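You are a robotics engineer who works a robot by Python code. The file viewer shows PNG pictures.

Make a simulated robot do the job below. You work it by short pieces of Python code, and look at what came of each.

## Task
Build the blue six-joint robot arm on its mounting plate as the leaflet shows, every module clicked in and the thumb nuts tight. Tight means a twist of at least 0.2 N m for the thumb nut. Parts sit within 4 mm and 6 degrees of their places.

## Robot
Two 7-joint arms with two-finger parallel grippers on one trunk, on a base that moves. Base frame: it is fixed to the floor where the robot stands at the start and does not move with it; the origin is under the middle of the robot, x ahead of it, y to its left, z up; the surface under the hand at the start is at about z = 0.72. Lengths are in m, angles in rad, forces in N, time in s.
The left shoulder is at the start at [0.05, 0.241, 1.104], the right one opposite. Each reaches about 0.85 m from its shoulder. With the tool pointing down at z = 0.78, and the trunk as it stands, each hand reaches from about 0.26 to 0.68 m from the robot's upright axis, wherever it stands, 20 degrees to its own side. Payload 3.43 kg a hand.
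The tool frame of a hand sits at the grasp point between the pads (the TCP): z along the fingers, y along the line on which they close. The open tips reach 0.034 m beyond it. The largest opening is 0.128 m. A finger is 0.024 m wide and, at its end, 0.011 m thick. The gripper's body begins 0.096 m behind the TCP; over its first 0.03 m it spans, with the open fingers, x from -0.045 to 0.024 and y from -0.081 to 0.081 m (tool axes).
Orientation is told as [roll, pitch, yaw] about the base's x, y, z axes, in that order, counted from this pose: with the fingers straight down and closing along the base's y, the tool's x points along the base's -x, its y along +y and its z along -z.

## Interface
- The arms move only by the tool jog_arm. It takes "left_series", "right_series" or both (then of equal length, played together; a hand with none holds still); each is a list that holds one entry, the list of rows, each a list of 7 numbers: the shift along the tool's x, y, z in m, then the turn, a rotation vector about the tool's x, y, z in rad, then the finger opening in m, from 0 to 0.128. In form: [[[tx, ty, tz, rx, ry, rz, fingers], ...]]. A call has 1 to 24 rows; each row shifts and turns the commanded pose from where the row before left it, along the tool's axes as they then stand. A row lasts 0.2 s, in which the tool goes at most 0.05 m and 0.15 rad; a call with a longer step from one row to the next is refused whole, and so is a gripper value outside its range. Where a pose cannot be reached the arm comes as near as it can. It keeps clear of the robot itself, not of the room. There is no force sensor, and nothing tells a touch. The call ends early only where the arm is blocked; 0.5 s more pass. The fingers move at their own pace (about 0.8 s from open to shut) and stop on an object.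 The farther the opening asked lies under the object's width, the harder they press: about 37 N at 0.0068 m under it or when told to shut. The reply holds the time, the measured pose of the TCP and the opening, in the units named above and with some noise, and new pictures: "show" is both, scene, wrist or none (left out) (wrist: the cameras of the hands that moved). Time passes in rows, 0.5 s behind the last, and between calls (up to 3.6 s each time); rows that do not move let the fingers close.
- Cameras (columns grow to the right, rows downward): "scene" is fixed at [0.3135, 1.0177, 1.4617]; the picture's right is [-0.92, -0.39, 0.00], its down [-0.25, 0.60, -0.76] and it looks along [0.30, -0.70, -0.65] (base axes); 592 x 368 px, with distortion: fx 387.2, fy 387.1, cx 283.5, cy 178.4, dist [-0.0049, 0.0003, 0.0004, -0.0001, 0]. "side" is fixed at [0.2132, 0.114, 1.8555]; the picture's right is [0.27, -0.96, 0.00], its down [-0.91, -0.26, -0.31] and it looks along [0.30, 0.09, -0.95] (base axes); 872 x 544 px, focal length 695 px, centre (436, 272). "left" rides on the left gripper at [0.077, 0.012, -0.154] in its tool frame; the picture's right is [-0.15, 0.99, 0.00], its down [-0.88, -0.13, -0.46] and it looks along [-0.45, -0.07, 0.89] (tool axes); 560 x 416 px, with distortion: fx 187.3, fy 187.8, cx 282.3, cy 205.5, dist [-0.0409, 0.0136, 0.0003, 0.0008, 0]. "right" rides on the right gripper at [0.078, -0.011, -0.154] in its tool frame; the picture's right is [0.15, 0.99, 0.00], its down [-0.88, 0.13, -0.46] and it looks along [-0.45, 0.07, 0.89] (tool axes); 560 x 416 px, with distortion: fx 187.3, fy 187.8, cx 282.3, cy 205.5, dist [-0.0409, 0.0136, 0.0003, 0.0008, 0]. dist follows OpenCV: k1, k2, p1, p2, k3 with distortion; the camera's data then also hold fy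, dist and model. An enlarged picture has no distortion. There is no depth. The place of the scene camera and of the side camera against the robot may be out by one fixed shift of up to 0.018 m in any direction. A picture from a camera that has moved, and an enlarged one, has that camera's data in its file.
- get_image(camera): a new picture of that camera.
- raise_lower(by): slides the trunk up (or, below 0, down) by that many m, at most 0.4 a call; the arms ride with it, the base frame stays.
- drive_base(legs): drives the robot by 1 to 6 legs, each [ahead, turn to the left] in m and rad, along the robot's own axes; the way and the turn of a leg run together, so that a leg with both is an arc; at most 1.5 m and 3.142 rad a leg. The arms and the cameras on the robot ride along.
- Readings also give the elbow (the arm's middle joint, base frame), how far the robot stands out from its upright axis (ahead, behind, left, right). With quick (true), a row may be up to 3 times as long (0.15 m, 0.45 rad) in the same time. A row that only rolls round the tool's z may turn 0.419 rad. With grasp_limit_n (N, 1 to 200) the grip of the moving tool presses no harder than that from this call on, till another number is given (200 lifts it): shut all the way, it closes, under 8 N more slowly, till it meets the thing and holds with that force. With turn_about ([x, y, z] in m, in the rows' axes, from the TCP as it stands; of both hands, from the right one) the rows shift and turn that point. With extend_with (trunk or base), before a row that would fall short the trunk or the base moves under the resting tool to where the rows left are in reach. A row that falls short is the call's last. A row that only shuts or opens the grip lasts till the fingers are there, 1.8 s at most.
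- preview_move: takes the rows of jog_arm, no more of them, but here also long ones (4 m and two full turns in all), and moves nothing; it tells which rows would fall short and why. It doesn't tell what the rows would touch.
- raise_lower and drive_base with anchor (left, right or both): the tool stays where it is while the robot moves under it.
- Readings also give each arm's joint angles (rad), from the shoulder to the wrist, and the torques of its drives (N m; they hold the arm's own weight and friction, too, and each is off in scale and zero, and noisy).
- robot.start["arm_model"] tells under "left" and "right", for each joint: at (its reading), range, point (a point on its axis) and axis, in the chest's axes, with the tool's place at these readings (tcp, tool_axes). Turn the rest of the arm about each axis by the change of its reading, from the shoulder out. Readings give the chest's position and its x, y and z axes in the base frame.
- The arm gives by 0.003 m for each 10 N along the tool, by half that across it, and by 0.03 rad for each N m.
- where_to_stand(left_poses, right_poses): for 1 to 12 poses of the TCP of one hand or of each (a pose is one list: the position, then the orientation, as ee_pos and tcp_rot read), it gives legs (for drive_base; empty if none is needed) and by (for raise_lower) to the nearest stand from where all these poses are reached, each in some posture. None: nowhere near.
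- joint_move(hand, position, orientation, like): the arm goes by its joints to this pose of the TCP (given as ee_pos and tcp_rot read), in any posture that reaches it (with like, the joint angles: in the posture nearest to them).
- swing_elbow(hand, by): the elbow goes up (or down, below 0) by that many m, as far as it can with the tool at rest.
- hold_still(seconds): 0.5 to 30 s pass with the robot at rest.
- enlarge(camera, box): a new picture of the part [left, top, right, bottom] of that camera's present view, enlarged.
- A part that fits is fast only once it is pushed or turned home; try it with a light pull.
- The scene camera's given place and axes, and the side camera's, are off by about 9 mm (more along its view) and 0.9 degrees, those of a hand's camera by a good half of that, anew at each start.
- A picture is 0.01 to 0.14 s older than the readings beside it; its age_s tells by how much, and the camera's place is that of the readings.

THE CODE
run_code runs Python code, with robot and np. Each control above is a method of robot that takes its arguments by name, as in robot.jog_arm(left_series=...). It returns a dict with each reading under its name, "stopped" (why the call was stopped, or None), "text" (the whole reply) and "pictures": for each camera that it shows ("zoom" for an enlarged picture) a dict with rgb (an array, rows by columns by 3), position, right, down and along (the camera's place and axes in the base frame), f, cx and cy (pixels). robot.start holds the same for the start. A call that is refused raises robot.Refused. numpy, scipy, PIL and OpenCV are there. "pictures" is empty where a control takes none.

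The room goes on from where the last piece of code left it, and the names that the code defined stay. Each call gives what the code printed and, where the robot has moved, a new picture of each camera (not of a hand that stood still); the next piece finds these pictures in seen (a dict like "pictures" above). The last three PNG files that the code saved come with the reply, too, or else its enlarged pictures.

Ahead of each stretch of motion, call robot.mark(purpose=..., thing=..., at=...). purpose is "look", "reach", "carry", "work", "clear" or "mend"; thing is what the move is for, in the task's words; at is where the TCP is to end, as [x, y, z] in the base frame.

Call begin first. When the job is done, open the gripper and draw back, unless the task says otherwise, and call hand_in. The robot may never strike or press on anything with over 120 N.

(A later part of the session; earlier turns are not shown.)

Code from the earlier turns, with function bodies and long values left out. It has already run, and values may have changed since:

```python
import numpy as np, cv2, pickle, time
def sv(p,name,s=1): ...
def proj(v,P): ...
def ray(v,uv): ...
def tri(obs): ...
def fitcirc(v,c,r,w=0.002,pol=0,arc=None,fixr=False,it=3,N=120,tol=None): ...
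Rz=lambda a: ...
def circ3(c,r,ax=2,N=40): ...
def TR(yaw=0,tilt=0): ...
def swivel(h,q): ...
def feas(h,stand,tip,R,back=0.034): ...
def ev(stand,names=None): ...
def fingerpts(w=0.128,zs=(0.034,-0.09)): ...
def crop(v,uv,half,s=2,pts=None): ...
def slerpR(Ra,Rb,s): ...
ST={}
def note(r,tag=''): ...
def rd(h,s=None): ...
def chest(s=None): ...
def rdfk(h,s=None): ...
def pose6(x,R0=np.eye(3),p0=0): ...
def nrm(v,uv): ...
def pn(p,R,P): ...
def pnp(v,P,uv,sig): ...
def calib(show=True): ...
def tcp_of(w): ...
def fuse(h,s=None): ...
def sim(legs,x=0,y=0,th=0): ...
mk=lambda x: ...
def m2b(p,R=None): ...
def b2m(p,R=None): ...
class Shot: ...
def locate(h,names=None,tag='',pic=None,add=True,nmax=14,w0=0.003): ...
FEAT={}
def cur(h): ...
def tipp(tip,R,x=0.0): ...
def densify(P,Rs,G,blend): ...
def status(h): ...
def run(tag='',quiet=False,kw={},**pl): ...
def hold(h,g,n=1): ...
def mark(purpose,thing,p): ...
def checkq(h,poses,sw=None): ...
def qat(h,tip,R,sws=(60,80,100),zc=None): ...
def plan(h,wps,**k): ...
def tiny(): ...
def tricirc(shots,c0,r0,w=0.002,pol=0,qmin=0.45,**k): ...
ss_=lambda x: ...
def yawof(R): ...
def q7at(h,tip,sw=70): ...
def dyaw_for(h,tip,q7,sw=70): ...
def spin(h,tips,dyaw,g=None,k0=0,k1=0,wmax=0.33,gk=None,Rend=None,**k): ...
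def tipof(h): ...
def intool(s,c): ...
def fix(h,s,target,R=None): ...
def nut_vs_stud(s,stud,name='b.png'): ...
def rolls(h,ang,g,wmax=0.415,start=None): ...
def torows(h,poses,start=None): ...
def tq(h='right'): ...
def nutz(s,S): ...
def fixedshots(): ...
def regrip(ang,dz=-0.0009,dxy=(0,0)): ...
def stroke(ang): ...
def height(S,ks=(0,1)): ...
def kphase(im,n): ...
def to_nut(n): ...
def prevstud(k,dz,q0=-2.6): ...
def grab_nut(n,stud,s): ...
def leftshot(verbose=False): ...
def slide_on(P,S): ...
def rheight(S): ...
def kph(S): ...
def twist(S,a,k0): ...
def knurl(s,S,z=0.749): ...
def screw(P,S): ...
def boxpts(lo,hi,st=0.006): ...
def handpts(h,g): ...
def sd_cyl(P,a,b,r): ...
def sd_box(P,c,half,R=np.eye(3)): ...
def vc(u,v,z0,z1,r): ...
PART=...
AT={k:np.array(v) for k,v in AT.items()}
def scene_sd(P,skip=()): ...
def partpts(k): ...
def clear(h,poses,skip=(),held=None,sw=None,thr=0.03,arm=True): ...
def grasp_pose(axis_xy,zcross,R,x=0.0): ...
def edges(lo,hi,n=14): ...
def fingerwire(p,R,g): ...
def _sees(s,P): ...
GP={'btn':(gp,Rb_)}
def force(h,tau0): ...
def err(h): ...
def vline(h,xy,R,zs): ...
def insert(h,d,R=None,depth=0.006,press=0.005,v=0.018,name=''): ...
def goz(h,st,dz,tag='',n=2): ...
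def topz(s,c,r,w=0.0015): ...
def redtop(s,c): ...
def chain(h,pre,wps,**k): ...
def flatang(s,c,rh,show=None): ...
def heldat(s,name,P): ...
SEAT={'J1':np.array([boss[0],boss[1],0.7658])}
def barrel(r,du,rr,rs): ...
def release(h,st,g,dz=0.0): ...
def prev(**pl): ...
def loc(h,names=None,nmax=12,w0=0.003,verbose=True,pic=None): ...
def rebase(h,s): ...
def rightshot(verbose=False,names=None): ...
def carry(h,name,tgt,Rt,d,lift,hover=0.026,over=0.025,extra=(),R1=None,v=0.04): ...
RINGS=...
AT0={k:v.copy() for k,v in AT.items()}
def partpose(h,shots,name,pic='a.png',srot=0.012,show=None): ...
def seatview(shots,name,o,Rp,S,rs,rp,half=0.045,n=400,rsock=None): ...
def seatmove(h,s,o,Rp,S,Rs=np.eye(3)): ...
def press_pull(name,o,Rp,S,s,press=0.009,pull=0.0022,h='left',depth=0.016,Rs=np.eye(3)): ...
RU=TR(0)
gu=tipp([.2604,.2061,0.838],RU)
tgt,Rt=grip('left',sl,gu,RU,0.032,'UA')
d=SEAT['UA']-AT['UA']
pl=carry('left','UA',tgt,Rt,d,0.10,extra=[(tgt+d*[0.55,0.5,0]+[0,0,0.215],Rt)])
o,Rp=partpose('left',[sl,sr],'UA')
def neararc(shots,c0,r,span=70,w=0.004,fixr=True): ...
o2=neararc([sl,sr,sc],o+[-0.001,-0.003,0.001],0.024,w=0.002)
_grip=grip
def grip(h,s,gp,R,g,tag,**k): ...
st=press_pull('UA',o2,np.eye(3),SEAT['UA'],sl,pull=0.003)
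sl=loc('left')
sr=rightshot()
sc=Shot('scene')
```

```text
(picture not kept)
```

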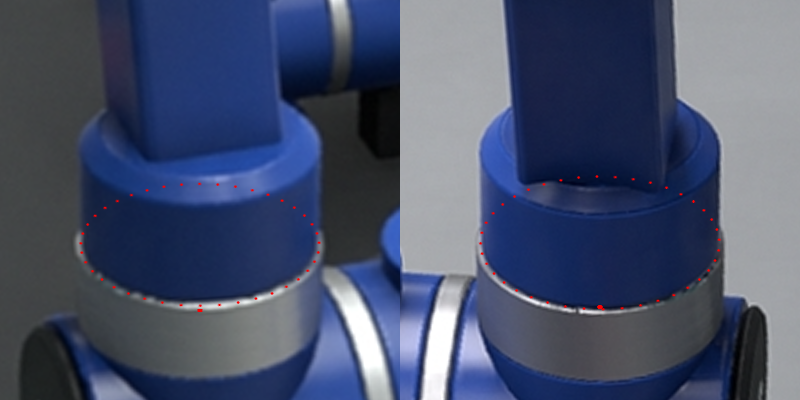

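```python
AT['UA']=SEAT['UA'].copy(); PART['UA'][1]=vc(0,.0267,.095,.125,.022)
R3=TR(0); g3=tipp([AT['J3'][0]+0.005,AT['J3'][1],0.753],R3); T,R=st[:2]
pl=chain('left',release('left',st,0.07),[(T+[0,0,0.055],R),(T+[0.04,0.11,0.04],R),(g3+[0,0,0.115],R3),(g3+[0,0,0.068],R3)],blend=[0.02,0.08,0.04]); prev(left=pl); clear('left',pl[1:]+[(*m2b(g3,R3),0.07)])
mark('clear','upper arm',T+[0,0,0.05]); run('release UA',left=pl[:2],quiet=True)
mark('reach','module J3',g3); run('to J3',left=pl[2:])
sl=loc('left'); rebase('left',sl); sr=rightshot(); 
UAr=tricirc([sr,Shot('scene')],SEAT['UA']+[0,0.0267,0.1247],0.0219); print(flatang(Shot('scene'),UAr,0.015))
```

```text
clear left: finger-J3 11.0@14, finger-UA 11.8@0, finger-fix 18.6@14
left t=275.0 tcp [0.0594 0.3215 0.8533] err mm [-0.9  1.4 -1.7] mrad [-0.5 -5.5 -5.8] grip 0.0704 q [ 1.12  1.58 -1.59  2.09 -1.82  1.16 -2.24] sw 105 chest 1.226
  left J3s:0.6 J5s:1.2 J5h:0.4 J3r:0.5 tool:0.4 J4s:1.1 s_nl:0.5 nutC:0.9 nutB:0.2 s_fl:0.7 nutD:0.3 s_fr:0.2 | tcp [0.0603 0.3216 0.8536] vis-read [0.8 0.2 0.3] [-0.2  0.5  1.4]
  tri [-0.061   0.0259  1.0202] ['22.42/0.85', '22.10/0.81'] [0.13 0.13]
(np.float64(-0.0), np.float64(9.3))
at 275 s; pictures: scene, left, side, z.png
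```

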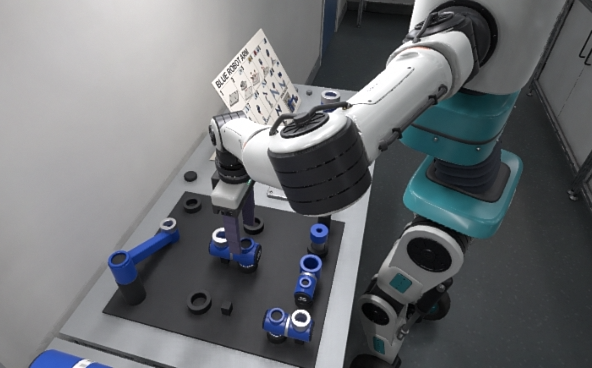

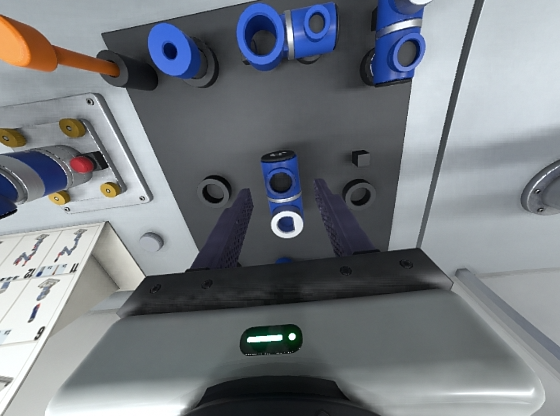

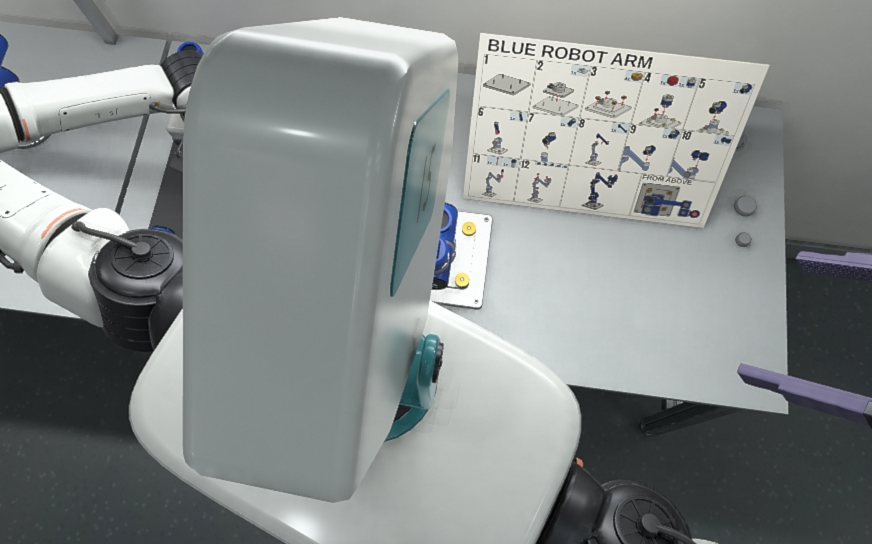

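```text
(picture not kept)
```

```python
SEAT['J3']=UAr.copy(); FEAT['UAr']=(UAr,0.022,0); PART['UA'][1]=vc(0,.026,.095,.125,.022)
tgt,Rt=grip('left',sl,g3,R3,0.036,'J3'); FEAT.pop('J3r'); FEAT.pop('J3s'); assert 0.045<ST['left_grip_width']<0.049
d=SEAT['J3']-AT['J3']
pl=carry('left','J3',tgt,Rt,d,0.10,over=0.02,extra=[(tgt+[-0.03,-0.17,0.325],Rt)]); print(checkq('left',pl,100)[::3])
mark('carry','module J3',tgt+d); run('carry J3',left=pl)
sl=loc('left'); sr=rightshot(True); sc=Shot('scene'); o,Rp=partpose('left',[sl,sr],'J3')
sv(seatview([sl,sr,sc],'J3',o,Rp,SEAT['J3'],0.022,0.012,0.05,450,0.014),'a.png')
```

```text
left t=277.1 tcp [0.0601 0.3198 0.7867] err mm [-0.2 -0.3 -0.3] mrad [-3.   3.3  4.5] grip 0.0471 q [ 1.    1.47 -1.66  1.96 -1.91  1.   -2.19] sw 111 chest 1.226
  clear left: held-fix 4.7@0, held-UA 9.8@15, held-table 24.4@0
[[ -0.0945   1.4189  -0.4263   1.9989  -1.9505   1.1754  -2.2571 100.      -0.1277   0.5203   1.1642]
 [ -0.8248   1.509    0.574    2.1781  -1.7515   1.3901  -2.2046  95.      -0.1331   0.5276   1.2027]
 [ -0.5802   1.7846   0.5573   2.2804  -1.4564   1.4305  -1.9713 100.      -0.0889   0.5013   1.2751]
 [ -0.7868   2.0107   1.0701   2.2337  -1.1889   1.5604  -1.7698 100.      -0.0463   0.4561   1.3184]
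 [ -1.0519   2.3153   1.4952   2.227   -1.1056   1.6028  -1.3937 100.       0.0126   0.372    1.331 ]
 [ -1.0805   2.5142   1.4898   2.228   -1.1286   1.5002  -1.22   105.       0.0301   0.3137   1.3431]]
left t=280.8 tcp [-0.0556  0.0261  1.0952] err mm [0.4 0.2 0.6] mrad [-2.9  5.4  4.6] grip 0.0471 q [ 1.76  0.62 -1.36  2.23 -1.24  1.72 -1.13] sw 89 chest 1.230
  left tool:0.2 nutC:0.4 s_nl:0.2 s_nr:0.3 J5h:0.2 J5s:0.1 | tcp [-0.055   0.0262  1.095 ] vis-read [ 0.6  0.1 -0.2] [ 0.1 -0.6  1.2]
  right UAr:0.1 J2s:0.6 s_nr:0.2 nutA:0.1 nutD:0.3 s_fr:0.2 nutC:0.6 s_nl:0.7 s_fl:0.2 J5h:0.9 J5s:0.3 | tcp [-0.1815 -0.3911  1.1812] vis-read [-0.2 -0.6  0. ] [2.  0.3 1.7]
  J3 shoulder at [-0.0602  0.0261  1.0464] turned mrad [ 0.9  2.3 -1.2] slip [ 0.3 -0.1 -0.3  0.8  0.8 -2.6] ['le -0.20/0.46X', 'le -0.24/0.97', 'ri 0.41/0.68', 'ri 0.21/0.46X'] res 0.5
at 281 s; pictures: scene, left, side, z.png, a.png
```

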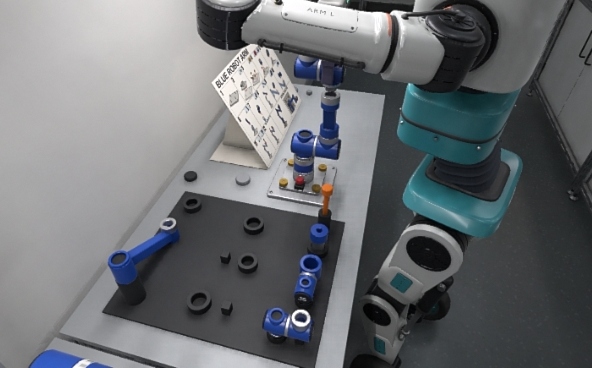

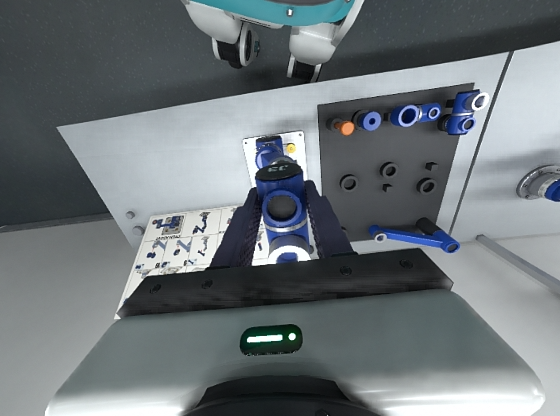

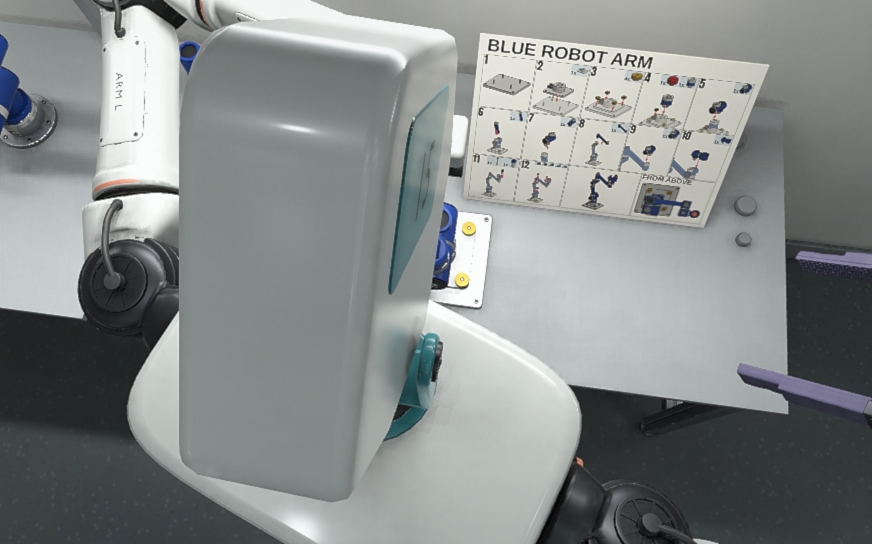

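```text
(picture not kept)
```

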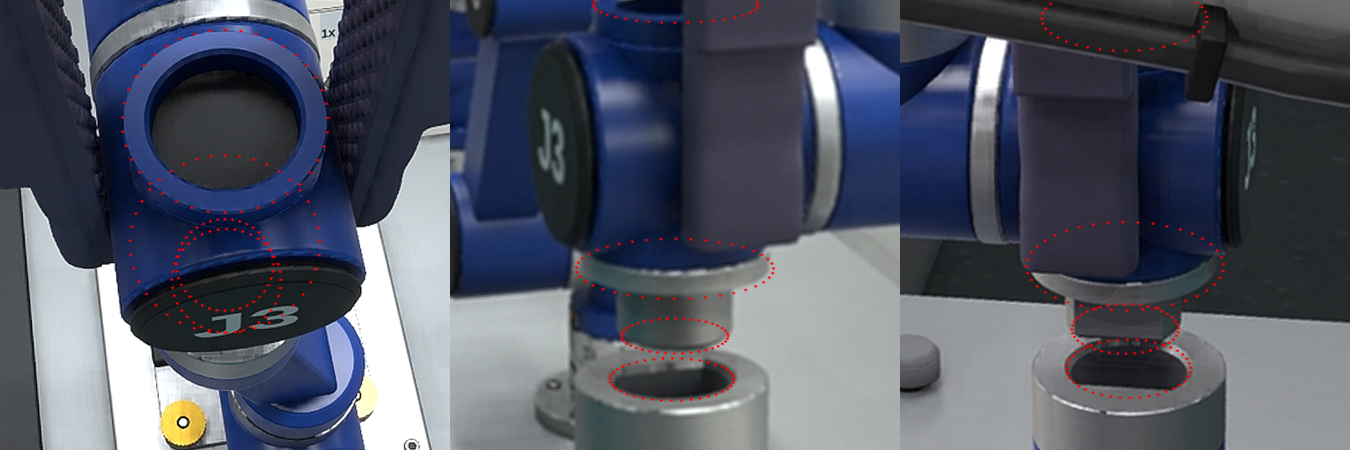

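```python
st=press_pull('J3',o,Rp,SEAT['J3'],sl,pull=0.003); FEAT.pop('UAr')
sl=loc('left'); sr=rightshot(); sc=Shot('scene'); o,Rp=partpose('left',[sl,sr],'J3')
sv(seatview([sr,sc],'none',SEAT['J3'],np.eye(3),SEAT['J3'],0.021,0.0001,0.04,400),'a.png')
for y,t in [(90,0),(90,-12),(90,-25)]:
    R=TR(y,t); print(y,t); qat('left',[.2606,.4602,.803],R,(80,100)); qat('left',[-.007,.026,1.14],R,(80,100))
```

```text
left t=282.9 tcp [-0.0564  0.0258  1.0689] err mm [0.5 0.1 9.6] mrad [-1.8  1.5  5.3] grip 0.0471 q [ 1.73  0.62 -1.41  2.26 -1.31  1.68 -1.12] sw 90 chest 1.228
   err change mm [ 0.1 -0.1  9. ] force [  1.5  -4.5 -18.9]
   seated: hand -0.0 mm from the seat
   pull dz 3.3: tcp at -0.2 mm from seat, err change mm [ 1.4 -0.  -3.4] force [ 0.  -0.2  3.5] grip 0.0471
  left tool:0.2 nutC:0.4 s_nl:0.1 s_nr:0.3 J5h:0.1 J5s:0.1 | tcp [-0.0554  0.0258  1.0688] vis-read [-0.4 -0.   0. ] [-0.   0.2 -0.6]
  J3 shoulder at [-0.0607  0.0258  1.0202] turned mrad [1.4 2.6 2.1] slip [ 0.3 -0.1 -0.3  0.1  5.3  0.8] ['le -0.24/0.47X', 'le -0.24/0.97', 'ri -0.32/0.52', 'ri -0.91/0.33X'] res 0.3
90 0
   sw 80 [(array([ 0.84,  1.1 , -0.85,  0.87, -1.84,  1.41, -1.54]), array([-0.03,  0.45,  1.13]))]
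   sw 100 [(array([ 1.14,  1.16, -1.44,  0.87, -1.53,  1.26, -1.53]), array([-0.03,  0.45,  1.16]))]
   sw 80 [(array([ 1.77,  0.57, -1.14,  1.97, -1.18,  1.98,  0.3 ]), array([0.06, 0.29, 1.28]))]
   sw 100 [(array([ 2.11,  0.64, -1.54,  1.97, -1.03,  1.72,  0.16]), array([0.02, 0.32, 1.36]))]
90 -12
   sw 80 [(array([ 0.93,  1.06, -0.9 ,  0.58, -1.61,  1.42, -1.81]), array([-0.02,  0.44,  1.13]))]
   sw 100 [(array([ 1.12,  1.1 , -1.4 ,  0.58, -1.27,  1.32, -1.83]), array([-0.02,  0.44,  1.15]))]
   sw 80 [(array([ 1.79,  0.78, -1.15,  2.1 , -1.16,  1.76,  0.22]), array([0.04, 0.35, 1.28]))]
   sw 100 [(array([ 2.22,  0.83, -1.64,  2.1 , -1.  ,  1.49,  0.08]), array([-0.  ,  0.38,  1.35]))]
90 -25
   sw 80 []
   sw 100 []
   sw 80 [(array([ 1.8 ,  1.02, -1.19,  2.23, -1.14,  1.5 ,  0.1 ]), array([0.01, 0.42, 1.27]))]
   sw 100 [(array([ 2.4 ,  1.03, -1.87,  2.23, -0.96,  1.23, -0.06]), array([-0.04,  0.44,  1.35]))]
at 284 s; pictures: scene, left, side, z.png, a.png
```

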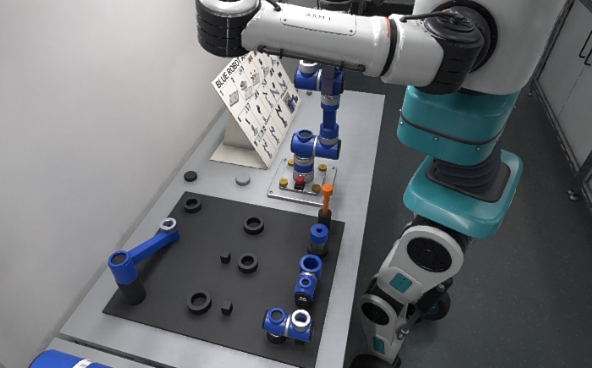

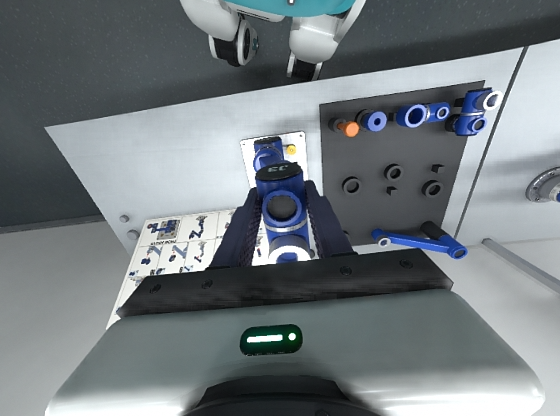

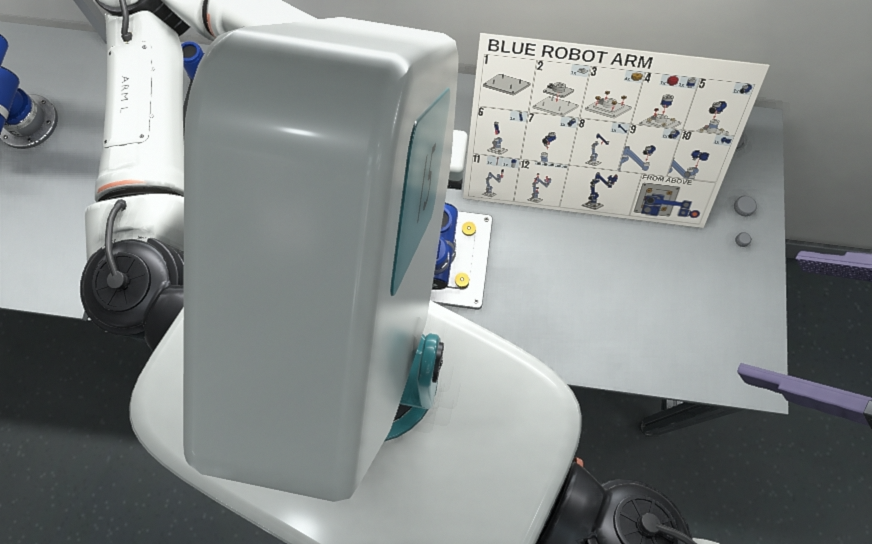

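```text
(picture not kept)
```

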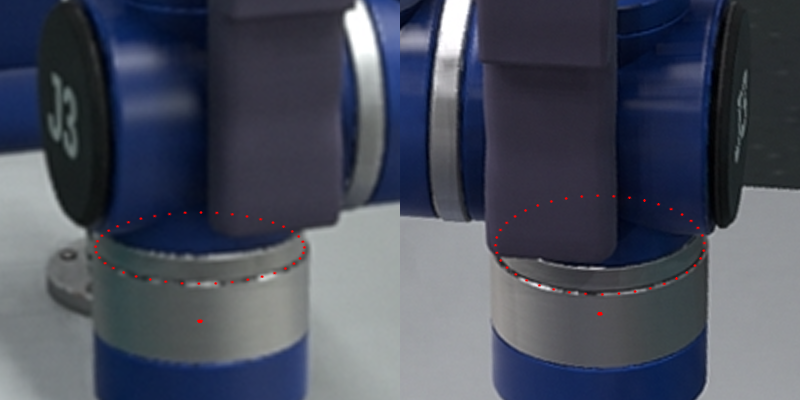

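```python
AT['J3']=SEAT['J3'].copy()
RF=TR(90); gf=tipp([.2606,.4602,0.7995],RF); T,R=st[:2]
pl=chain('left',release('left',st,0.066),[(T+[0,0,0.07],R),(T+[0.10,0.15,0.05],TR(30)),(gf+[-0.01,-0.01,0.125],RF),(gf+[0,0,0.066],RF)],blend=[0.025,0.08,0.05]); prev(left=pl); clear('left',pl[1:]+[(*m2b(gf,RF),0.066)])
mark('clear','module J3',T+[0,0,0.06]); run('release J3',left=pl[:2],quiet=True)
mark('reach','forearm',gf); run('to FA',left=pl[2:])
sl=loc('left'); rebase('left',sl); sr=rightshot(); sc=Shot('scene')
J3r=tricirc([sr,sc],SEAT['J3']+RINGS['J3'][0][0],0.0209); J3s=tricirc([sr,sc],SEAT['J3']+RINGS['J3'][1][0],0.0179)
sv(np.hstack([sc.prof([.2606,.4602,.81],.05,400,circ=[((.2606,.4602,.7935),.021)]),sr.look(J3r,0.06,400,[circ3(J3r,.021),circ3(J3s,.018)])]),'a.png')
```

```text
clear left: finger-J3 6.3@4, finger-FA 12.0@18, finger-fix 13.4@18, finger-UA 17.7@0
left t=288.6 tcp [0.2599 0.4618 0.8984] err mm [-0.7  1.6 -1.1] mrad [-0.4 -0.4  5.2] grip 0.0663 q [ 1.34  1.23 -1.54  0.97 -1.52  1.36 -1.48] sw 98 chest 1.227
  left FAs:0.5 FAr:0.3 J4s:0.2 | tcp [0.2603 0.4606 0.8986] vis-read [ 0.4 -1.2  0.2] [ 0.2  0.9 -0. ]
  tri [-0.007   0.0254  1.0911] ['21.12/0.57', '21.16/0.89'] [0.04 0.04]
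  tri [-0.0611  0.0255  1.0802] ['18.31/0.89', '18.20/0.69'] [0.09 0.09]
at 289 s; pictures: scene, left, side, z.png, a.png
```

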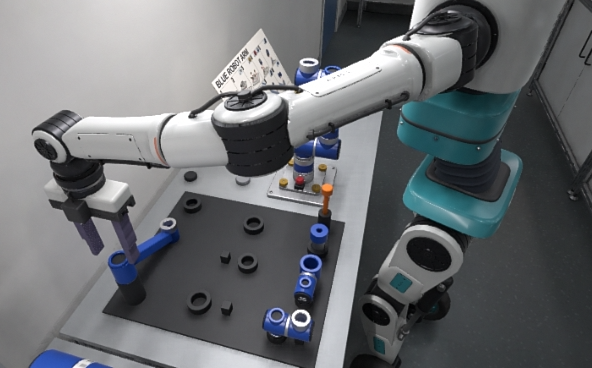

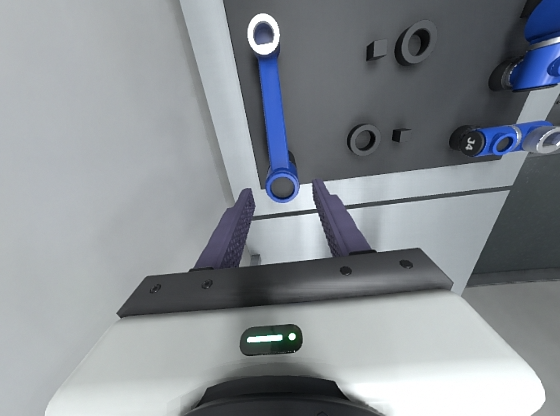

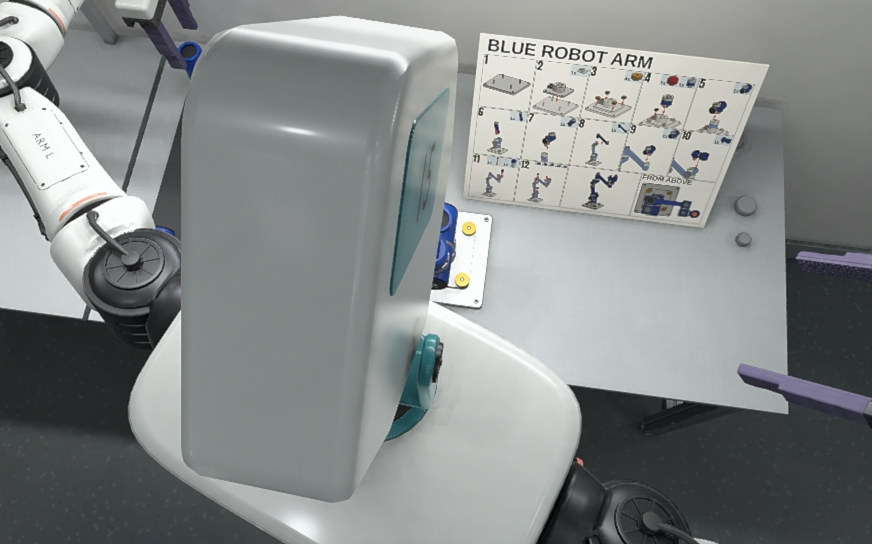

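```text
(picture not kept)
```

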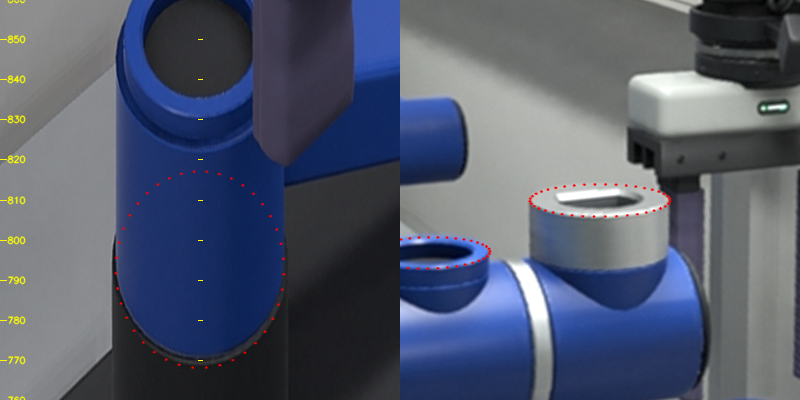

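```python
AT['FA'][2]=AT0['FA'][2]=0.7956; RINGS['FA']=[((0,0,.0558),.0189),((0,-.1652,-.0191),.0189)]
PART['FA']=[vc(0,0,0,.056,.021),vc(0,-.165,-.079,-.019,.019),((0,0,.026),(0,-.165,-.052),.02),vc(0,0,-.015,0,.012)]
SEAT['FA']=J3r.copy(); SEAT['cJ3']=J3s.copy(); FEAT['J3r']=(J3r,0.021,0); FEAT['J3s']=(J3s,0.018,0)
tgt,Rt=grip('left',sl,gf+[0,0,0.001],RF,0.03,'FA'); FEAT.pop('FAr'); FEAT.pop('FAs'); assert 0.039<ST['left_grip_width']<0.043
d=SEAT['FA']-AT['FA']
pl=carry('left','FA',tgt,Rt,d,0.09,over=0.017,extra=[(tgt+[-0.11,-0.22,0.30],Rt),(tgt+d+[0.085,0.01,0.045],Rt)]); print(len(pl)); print(checkq('left',pl,95)[::4])
```

```text
left t=290.5 tcp [0.2619 0.4612 0.8354] err mm [1.3 1.  0.9] mrad [-2.4 -2.3 -3.5] grip 0.0414 q [ 1.2   1.15 -1.55  0.84 -1.47  1.23 -1.54] sw 104 chest 1.227
  clear left: held-fix 5.8@0, held-J3 10.0@19, held-table 17.9@0, finger-fix 26.5@0
20
[[ 1.1058  1.1729 -1.3179  0.9005 -1.5989  1.3223 -1.5092 95.     -0.0308  0.4582  1.1644]
 [ 1.7542  1.3313 -1.8263  1.3374 -1.5114  1.5063 -1.2191 95.     -0.0562  0.4871  1.2336]
 [ 2.2977  1.2488 -2.1682  1.6774 -1.349   1.6495 -0.847  95.     -0.0581  0.4796  1.2889]
 [ 2.2059  1.0134 -1.8586  1.8001 -1.193   1.7489 -0.4455 95.     -0.018   0.4266  1.3241]
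 [ 2.0337  0.6673 -1.5377  1.8078 -1.1344  1.7884 -0.0228 95.      0.0307  0.3268  1.3367]]
at 291 s; pictures: scene, left, side
```

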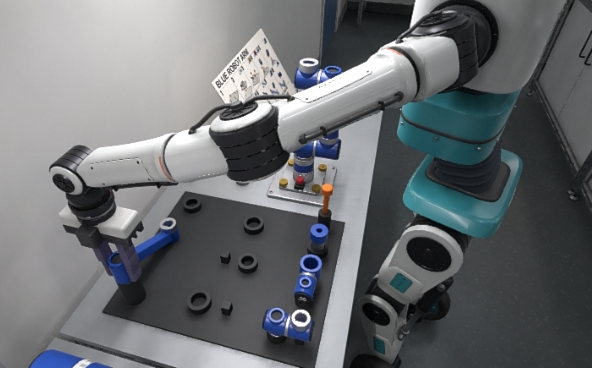

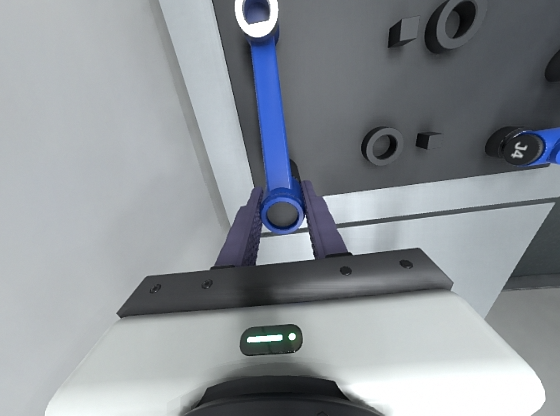

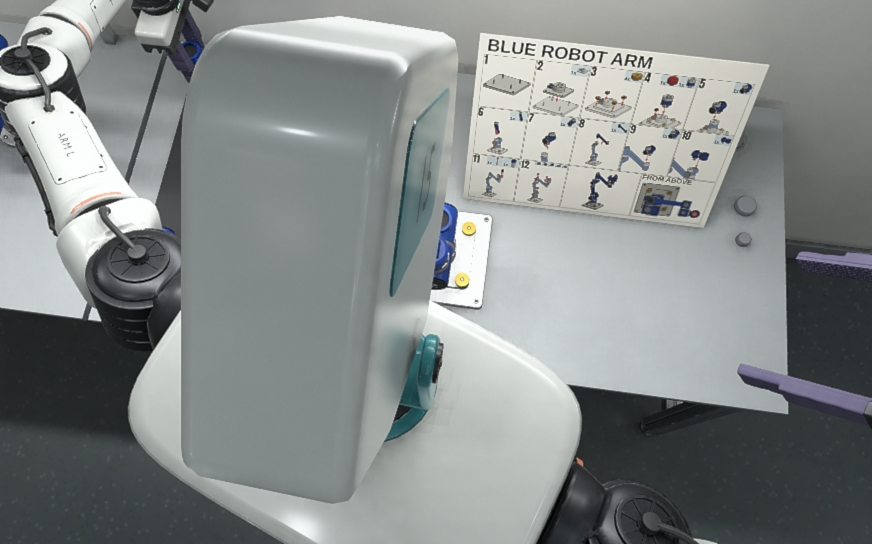

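```python
mark('carry','forearm',tgt+d); run('carry FA',left=pl)
sl=loc('left'); sr=rightshot(True); sc=Shot('scene'); o,Rp=partpose('left',[sl,sr,sc],'FA',srot=0.03)
far=o+Rp@RINGS['FA'][1][0]
sv(np.hstack([seatview([sr,sc],'FA',o,Rp,SEAT['FA'],0.021,0.011,0.045,420,0.013),sr.look(far,0.04,420,[far+circ3((0,0,0),.019)@Rp.T])]),'a.png')
```

```text
left t=295.0 tcp [-0.0075  0.0255  1.1565] err mm [-0.5  0.1  0.5] mrad [ 1.8 -1.7 -3.5] grip 0.0414 q [ 2.06  0.64 -1.53  2.   -1.07  1.71  0.18] sw 99 chest 1.225
  left J3s:0.5 nutA:0.8 s_nr:0.2 s_fr:0.2 s_fl:0.1 | tcp [-0.008   0.025   1.1561] vis-read [-0.5 -0.6 -0.4] [ 3.1  1.  -0.1]
  right J2s:0.2 s_nr:0.7 nutA:0.1 nutD:0.1 s_fr:0.2 nutC:0.7 s_fl:0.1 J5h:0.5 J5s:0.4 J4s:0.7 | tcp [-0.1814 -0.3908  1.1807] vis-read [-0.5 -1.  -0.4] [-0.4  0.8 -0.6]
  FA shoulder at [-0.0088  0.0254  1.116 ] turned mrad [ 4.1 15.1  1.6] slip [ 0.8  0.  -0.4 -3.1 13.6  1.8] ['le 0.18/0.76', 'le -0.32/0.60', 'ri -0.68/0.61X', 'ri -0.15/0.63', 'sc -1.03/0.38X', 'sc -0.36/0.46X'] res 0.9
at 295 s; pictures: scene, left, side, z.png, a.png
```

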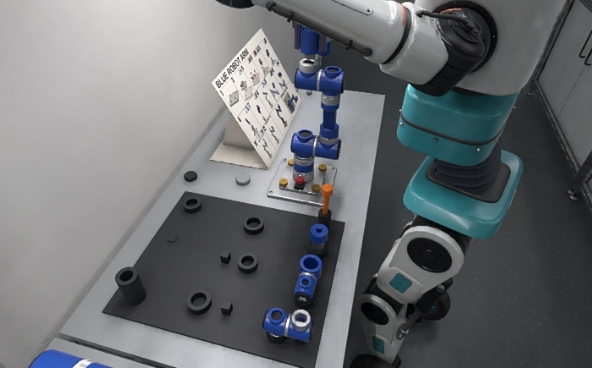

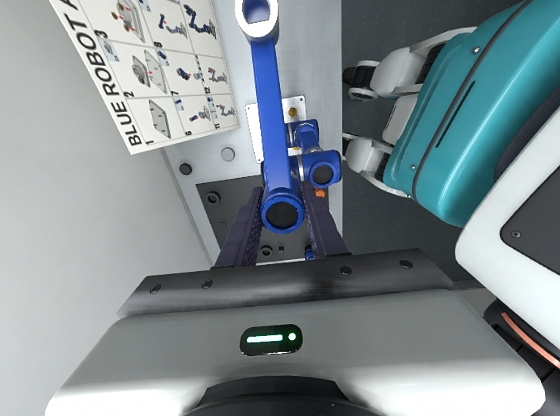

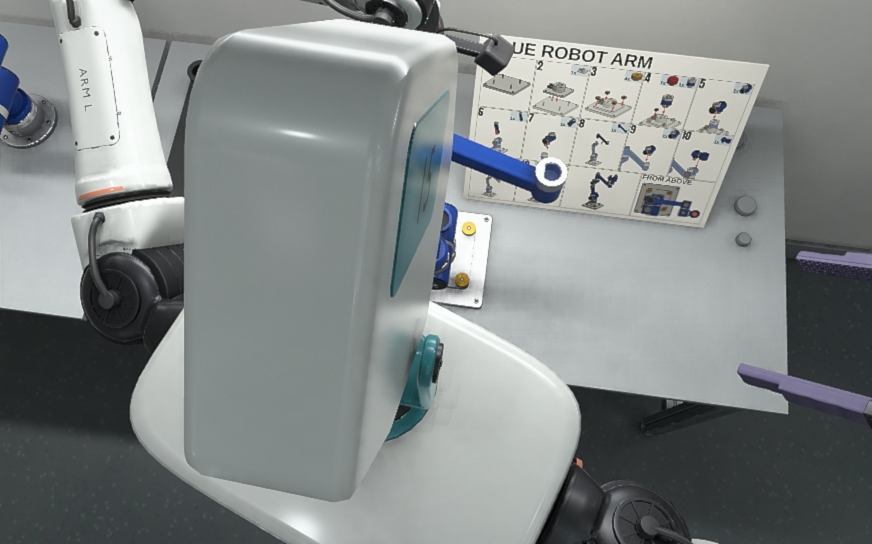

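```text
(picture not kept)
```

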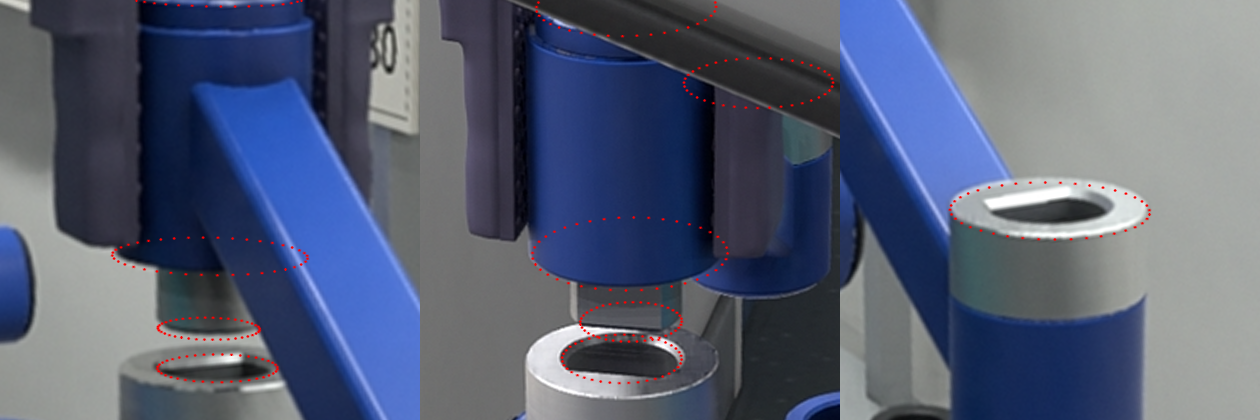

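```python
sd=Shot('side'); o,Rp=partpose('left',[sl,sr,sd],'FA',srot=np.array([0.03,0.003,0.02]))
v=sc.view(o,0.03); dd=v['position']-o; a=np.degrees(np.arctan2(dd[1],dd[0])); c,rr,q,e=fitcirc(v,o,0.021,0.002,arc=(a-80,a+50),fixr=True); r_=ray(v,proj(v,c)); t=(o[1]-v['position'][1])/r_[1]; print(q,v['position']+t*r_)
sv(seatview([sr,sc],'FA',o,Rp,SEAT['FA'],0.021,0.012,0.04,420,0.013),'a.png')
```

```text
FA shoulder at [-0.008   0.0254  1.1158] turned mrad [ 2.6  1.8 -4.5] slip [ 1.3  0.1 -0.5 -4.7  0.2 -4.3] ['le 0.17/0.77', 'le -0.32/0.60', 'ri -0.64/0.61X', 'ri -0.00/0.65', 'si -0.12/0.50X', 'si -0.24/1.00'] res 1.3
0.9916666666666667 [-0.008   0.0254  1.1169]
at 295 s; pictures: a.png
```

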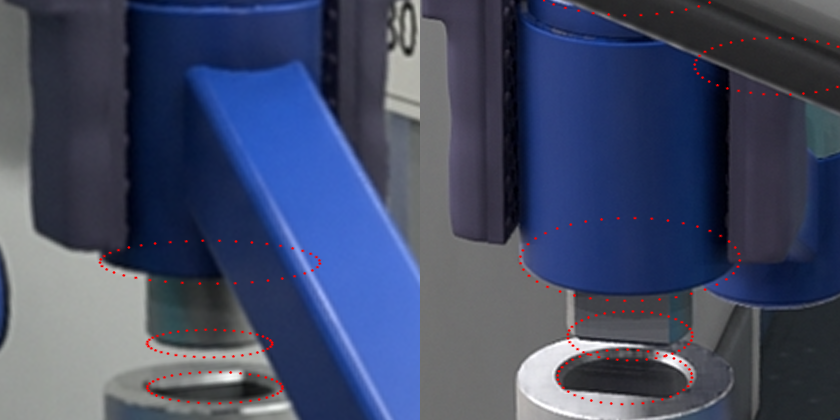

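```python
o[2]+=0.001; RINGS['FA']=[((0,0,.0548),.0189),((0,-.1652,-.0201),.0189)]; AT0['FA'][2]+=0.001
st=press_pull('FA',o,Rp,SEAT['FA'],sl,press=0.005,pull=0,Rs=Rz(-0.002)); FEAT.pop('J3r')
sr=rightshot(); sc=Shot('scene'); sd=Shot('side'); FAr=tricirc([sr,sd],SEAT['FA']+RINGS['FA'][1][0],0.0189)
sv(seatview([sr,sc],'none',SEAT['FA'],np.eye(3),SEAT['FA'],0.021,0.0001,0.035,400),'a.png')
```

```text
left t=296.8 tcp [-0.0069  0.0267  1.1308] err mm [-0.8  1.2  5.6] mrad [-0.9 -1.8 -5.9] grip 0.0414 q [ 2.03  0.66 -1.57  2.05 -1.12  1.65  0.19] sw 99 chest 1.226
   err change mm [-0.3  1.1  5.1] force [-0.2 -1.5 -9.6]
   seated: hand 0.1 mm from the seat
  tri [-0.0064 -0.1389  1.0708] ['16.54/0.53', '18.69/0.99'] [0.09 0.09]
at 297 s; pictures: scene, left, side, z.png, a.png
```

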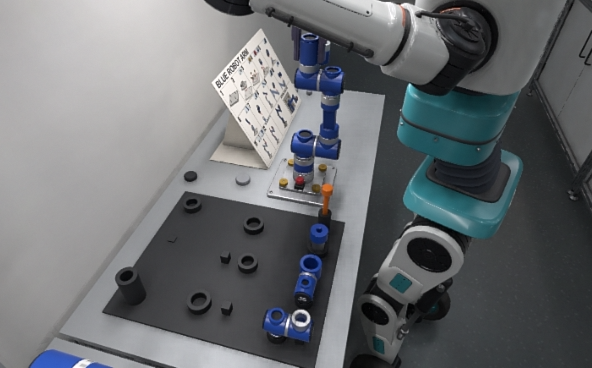

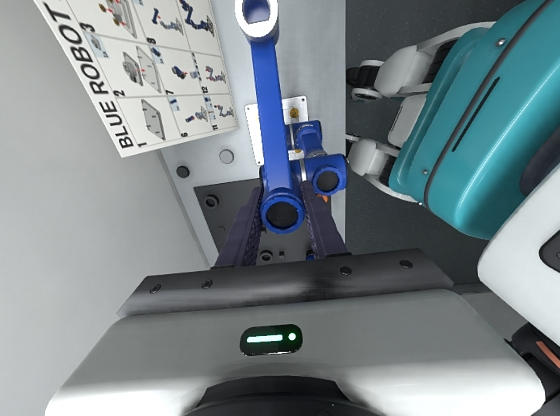

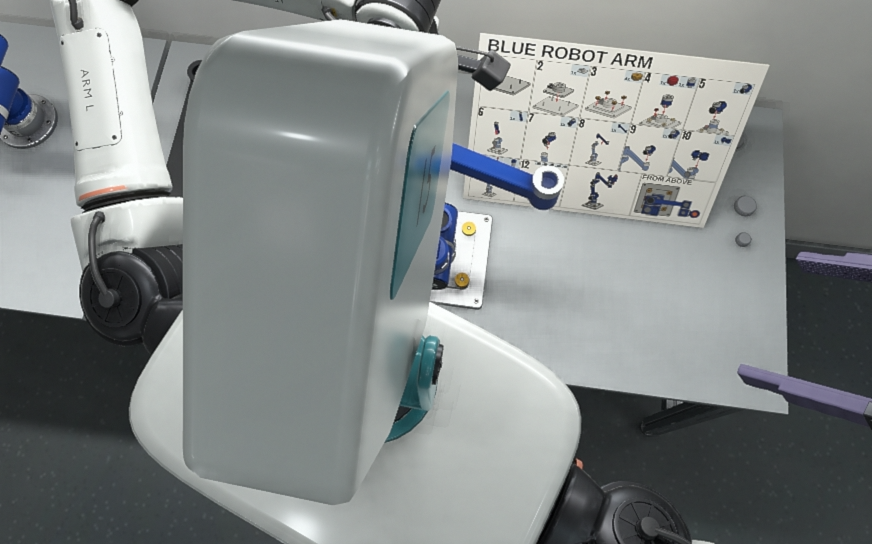

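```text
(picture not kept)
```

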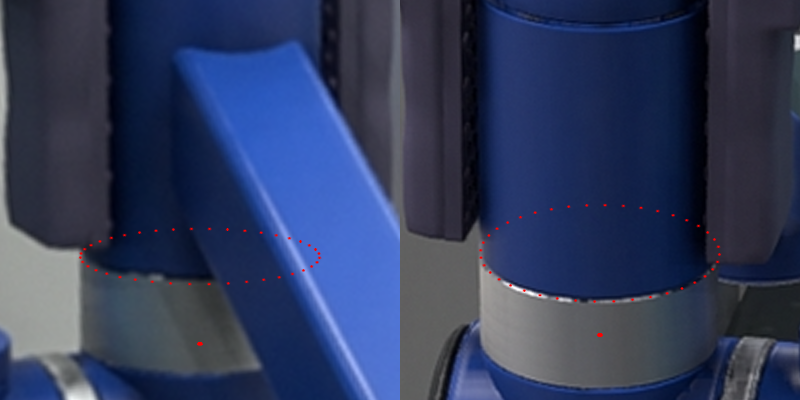

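```python
goz('left',st,0.0034,'pull',3); sc=Shot('scene'); sr=rightshot()
sv(seatview([sr,sc],'none',SEAT['FA'],np.eye(3),SEAT['FA'],0.021,0.0001,0.035,400),'a.png')
for y,t in [(0,0),(0,15),(180,0),(180,-15)]:
    R=TR(y,t); print(y,t); qat('left',[-.0546,.4603,.75],R,(90,)); qat('left',[-.007,-.139,1.125],R,(90,110))
```

```text
pull dz 3.4: tcp at 1.0 mm from seat, err change mm [ 0.5  1.  -2.4] force [-0.2  0.4  8. ] grip 0.0414
0 0
   sw 90 [(array([-1.12,  0.79,  0.71,  2.04, -2.11,  1.28, -2.88]), array([-0.33,  0.52,  1.12]))]
   sw 90 [(array([ 1.85,  0.1 , -1.35,  1.47, -1.31,  1.84, -1.35]), array([0.04, 0.15, 1.31]))]
   sw 110 [(array([ 2.08,  0.11, -1.63,  1.47, -1.07,  1.62, -1.44]), array([0.02, 0.16, 1.37]))]
0 15
   sw 90 [(array([-1.19,  0.53,  0.75,  2.14, -2.25,  1.02, -3.  ]), array([-0.41,  0.48,  1.11]))]
   sw 90 [(array([ 1.83,  0.04, -1.3 ,  1.64, -1.53,  1.93, -1.19]), array([0.03, 0.13, 1.31]))]
   sw 110 [(array([ 2.08,  0.07, -1.56,  1.64, -1.31,  1.67, -1.23]), array([0.01, 0.15, 1.37]))]
180 0
   sw 90 [(array([-1.12,  0.79,  0.71,  2.04, -2.11,  1.28,  0.26]), array([-0.33,  0.52,  1.12]))]
   sw 90 [(array([ 1.85,  0.1 , -1.35,  1.47, -1.31,  1.84,  1.79]), array([0.04, 0.15, 1.31]))]
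   sw 110 [(array([ 2.08,  0.11, -1.63,  1.47, -1.07,  1.62,  1.71]), array([0.02, 0.16, 1.37]))]
180 -15
   sw 90 [(array([-1.19,  0.53,  0.75,  2.14, -2.25,  1.02,  0.14]), array([-0.41,  0.48,  1.11]))]
   sw 90 [(array([ 1.83,  0.04, -1.3 ,  1.64, -1.53,  1.93,  1.95]), array([0.03, 0.13, 1.31]))]
   sw 110 [(array([ 2.08,  0.07, -1.56,  1.64, -1.31,  1.67,  1.91]), array([0.01, 0.15, 1.37]))]
at 298 s; pictures: scene, side, z.png, a.png
```

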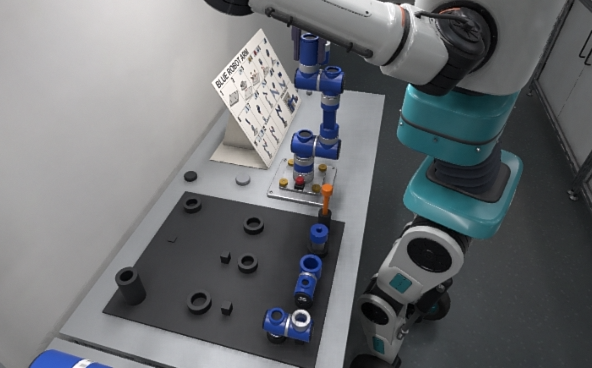

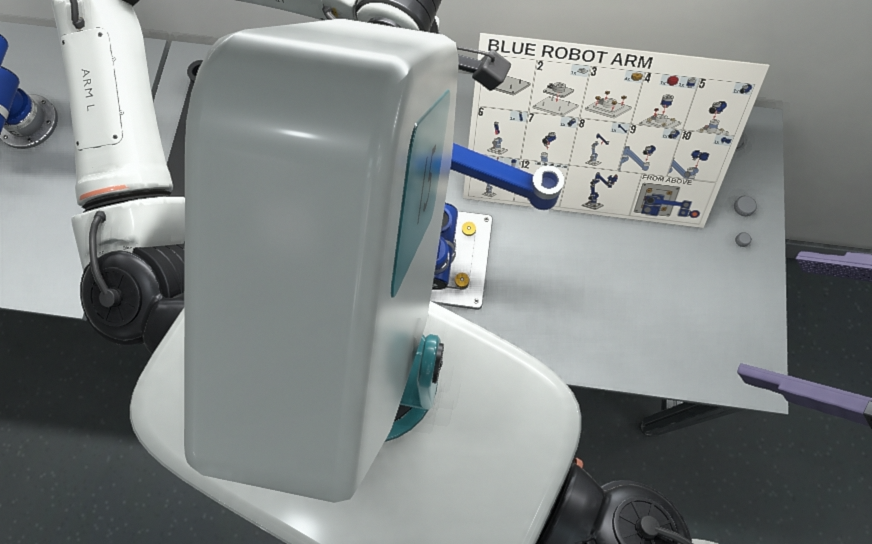

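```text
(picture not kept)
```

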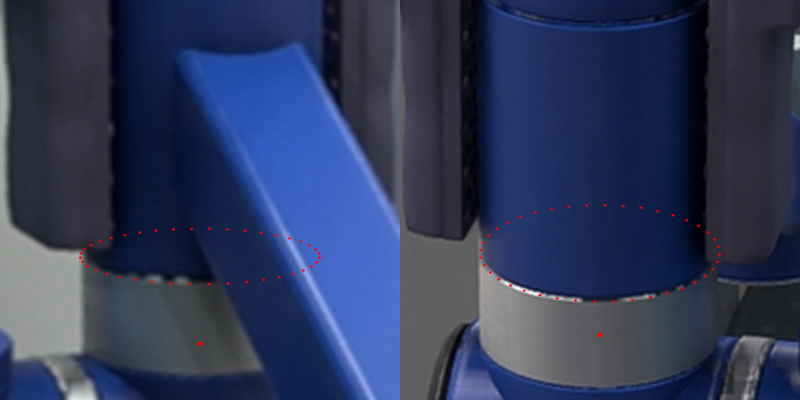

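```python
AT['FA']=SEAT['FA'].copy()
R4=TR(180); g4=tipp([AT['J4'][0]-0.004,AT['J4'][1],0.7505],R4); T,R=st[:2]
pl=chain('left',release('left',st,0.062),[(T+[0,0,0.075],R),(T+[0.06,0.16,0.04],TR(115)),(g4+[0.02,0,0.14],TR(175)),(g4+[0,0,0.064],R4)],blend=[0.025,0.08,0.05]); clear('left',pl[1:]+[(*m2b(g4,R4),0.062)])
prev(left=pl+[(*m2b(g4,R4),0.062)])
mark('clear','forearm',T+[0,0,0.06]); run('release FA',left=pl[:2],quiet=True)
mark('reach','module J4',g4); run('to J4',left=pl[2:])
sl=loc('left'); rebase('left',sl); sr=rightshot(True); sc=Shot('scene'); sd=Shot('side')
FAr=tricirc([sr,sd,sc],SEAT['FA']+RINGS['FA'][1][0],0.0189,0.0012); FAs=tricirc([sr,sd,sc],SEAT['FA']+RINGS['FA'][0][0],0.0189,0.0012); print(flatang(sd,FAr,0.0125))
sv(np.hstack([s_.look(FAr,0.03,300,[circ3(FAr,.019)]) for s_ in (sr,sd)]+[s_.look(FAs,0.03,300,[circ3(FAs,.019)]) for s_ in (sr,sc)]),'a.png')
```

```text
clear left: finger-FA 9.0@0, finger-J3 10.3@0, finger-J4 11.0@18, finger-fix 14.7@18, finger-J5 19.0@18
left t=302.3 tcp [-0.0591  0.4614  0.8485] err mm [-0.5  1.1 -0. ] mrad [-0.6 -3.4 -4.3] grip 0.0622 q [ 1.82  2.32 -2.17  2.17 -1.95  1.33  0.29] sw 93 chest 1.228
  left J4s:0.6 J4r:0.4 J5s:0.4 J5h:0.1 tool:0.6 s_nl:0.2 | tcp [-0.0586  0.4612  0.8489] vis-read [ 0.5 -0.2  0.5] [0.9 0.2 1. ]
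  right J2s:0.1 s_nr:0.3 nutA:0.3 nutD:0.2 s_fr:0.3 nutC:0.8 s_nl:0.6 J5h:0.1 J4r:2.3 J4s:0.7 | tcp [-0.1819 -0.3919  1.1813] vis-read [ 0.2 -1.9 -0.2] [ 1.2 -0.2  0.1]
  tri [-0.0074 -0.1393  1.0723] ['18.60/0.77', '18.67/0.98', '19.06/0.67'] [0.33 0.26 0.25]
  tri [-0.0067  0.0242  1.1461] ['18.99/0.45', '18.98/0.49', '17.70/0.59'] [0.11 0.11]
(np.float64(-0.0), np.float64(8.9))
at 302 s; pictures: scene, left, side, z.png, a.png
```

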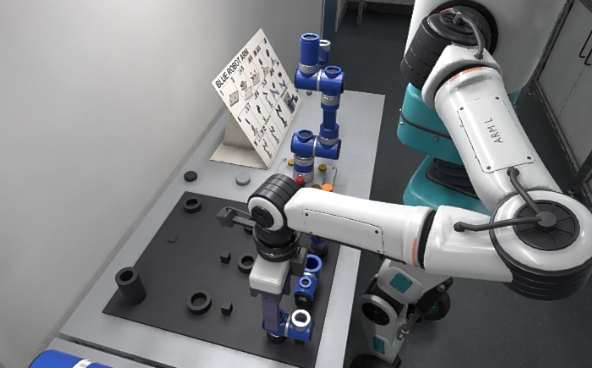

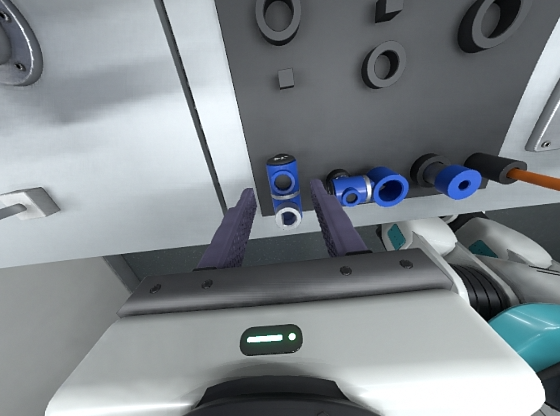

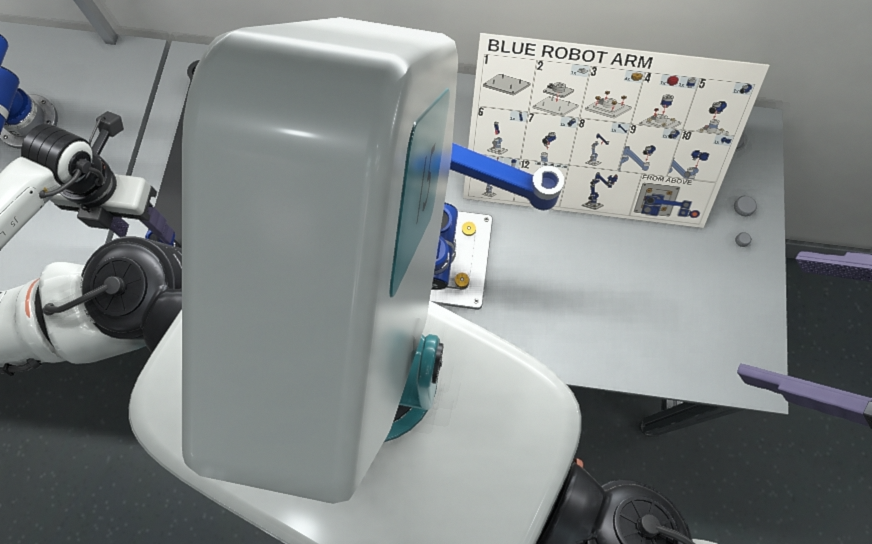

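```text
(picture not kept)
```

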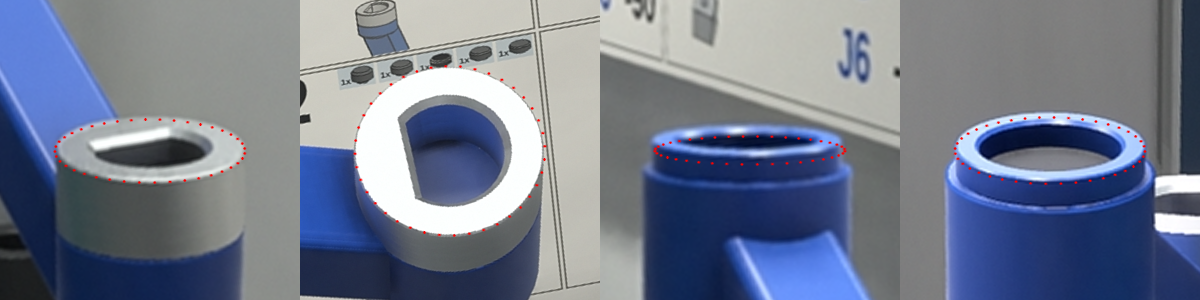

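```python
SEAT['J4']=FAr.copy(); FEAT['FAr']=(FAr,0.0188,0); SEAT['cFA']=np.array([-0.007,0.0254,1.1473]); FEAT.pop('J3s')
tgt,Rt=grip('left',sl,g4,R4,0.028,'J4'); FEAT.pop('J4r'); FEAT.pop('J4s'); assert 0.037<ST['left_grip_width']<0.041
d=SEAT['J4']-AT['J4']
pl=carry('left','J4',tgt,Rt,d,0.11,over=0.018,extra=[(tgt+[0.16,-0.26,0.33],Rt),(tgt+d+[0.135,0.06,0.048],Rt)],v=0.045); print(len(pl))
```

```text
left t=304.4 tcp [-0.0578  0.46    0.7841] err mm [ 0.8 -0.3 -0.4] mrad [ 0.5  2.1 -4.2] grip 0.0389 q [ 1.88  2.25 -2.42  2.04 -2.05  1.15  0.33] sw 100 chest 1.226
  clear left: held-fix 8.3@0, held-FA 10.1@21, held-table 28.0@0
22
at 304 s; pictures: scene, left, side
```

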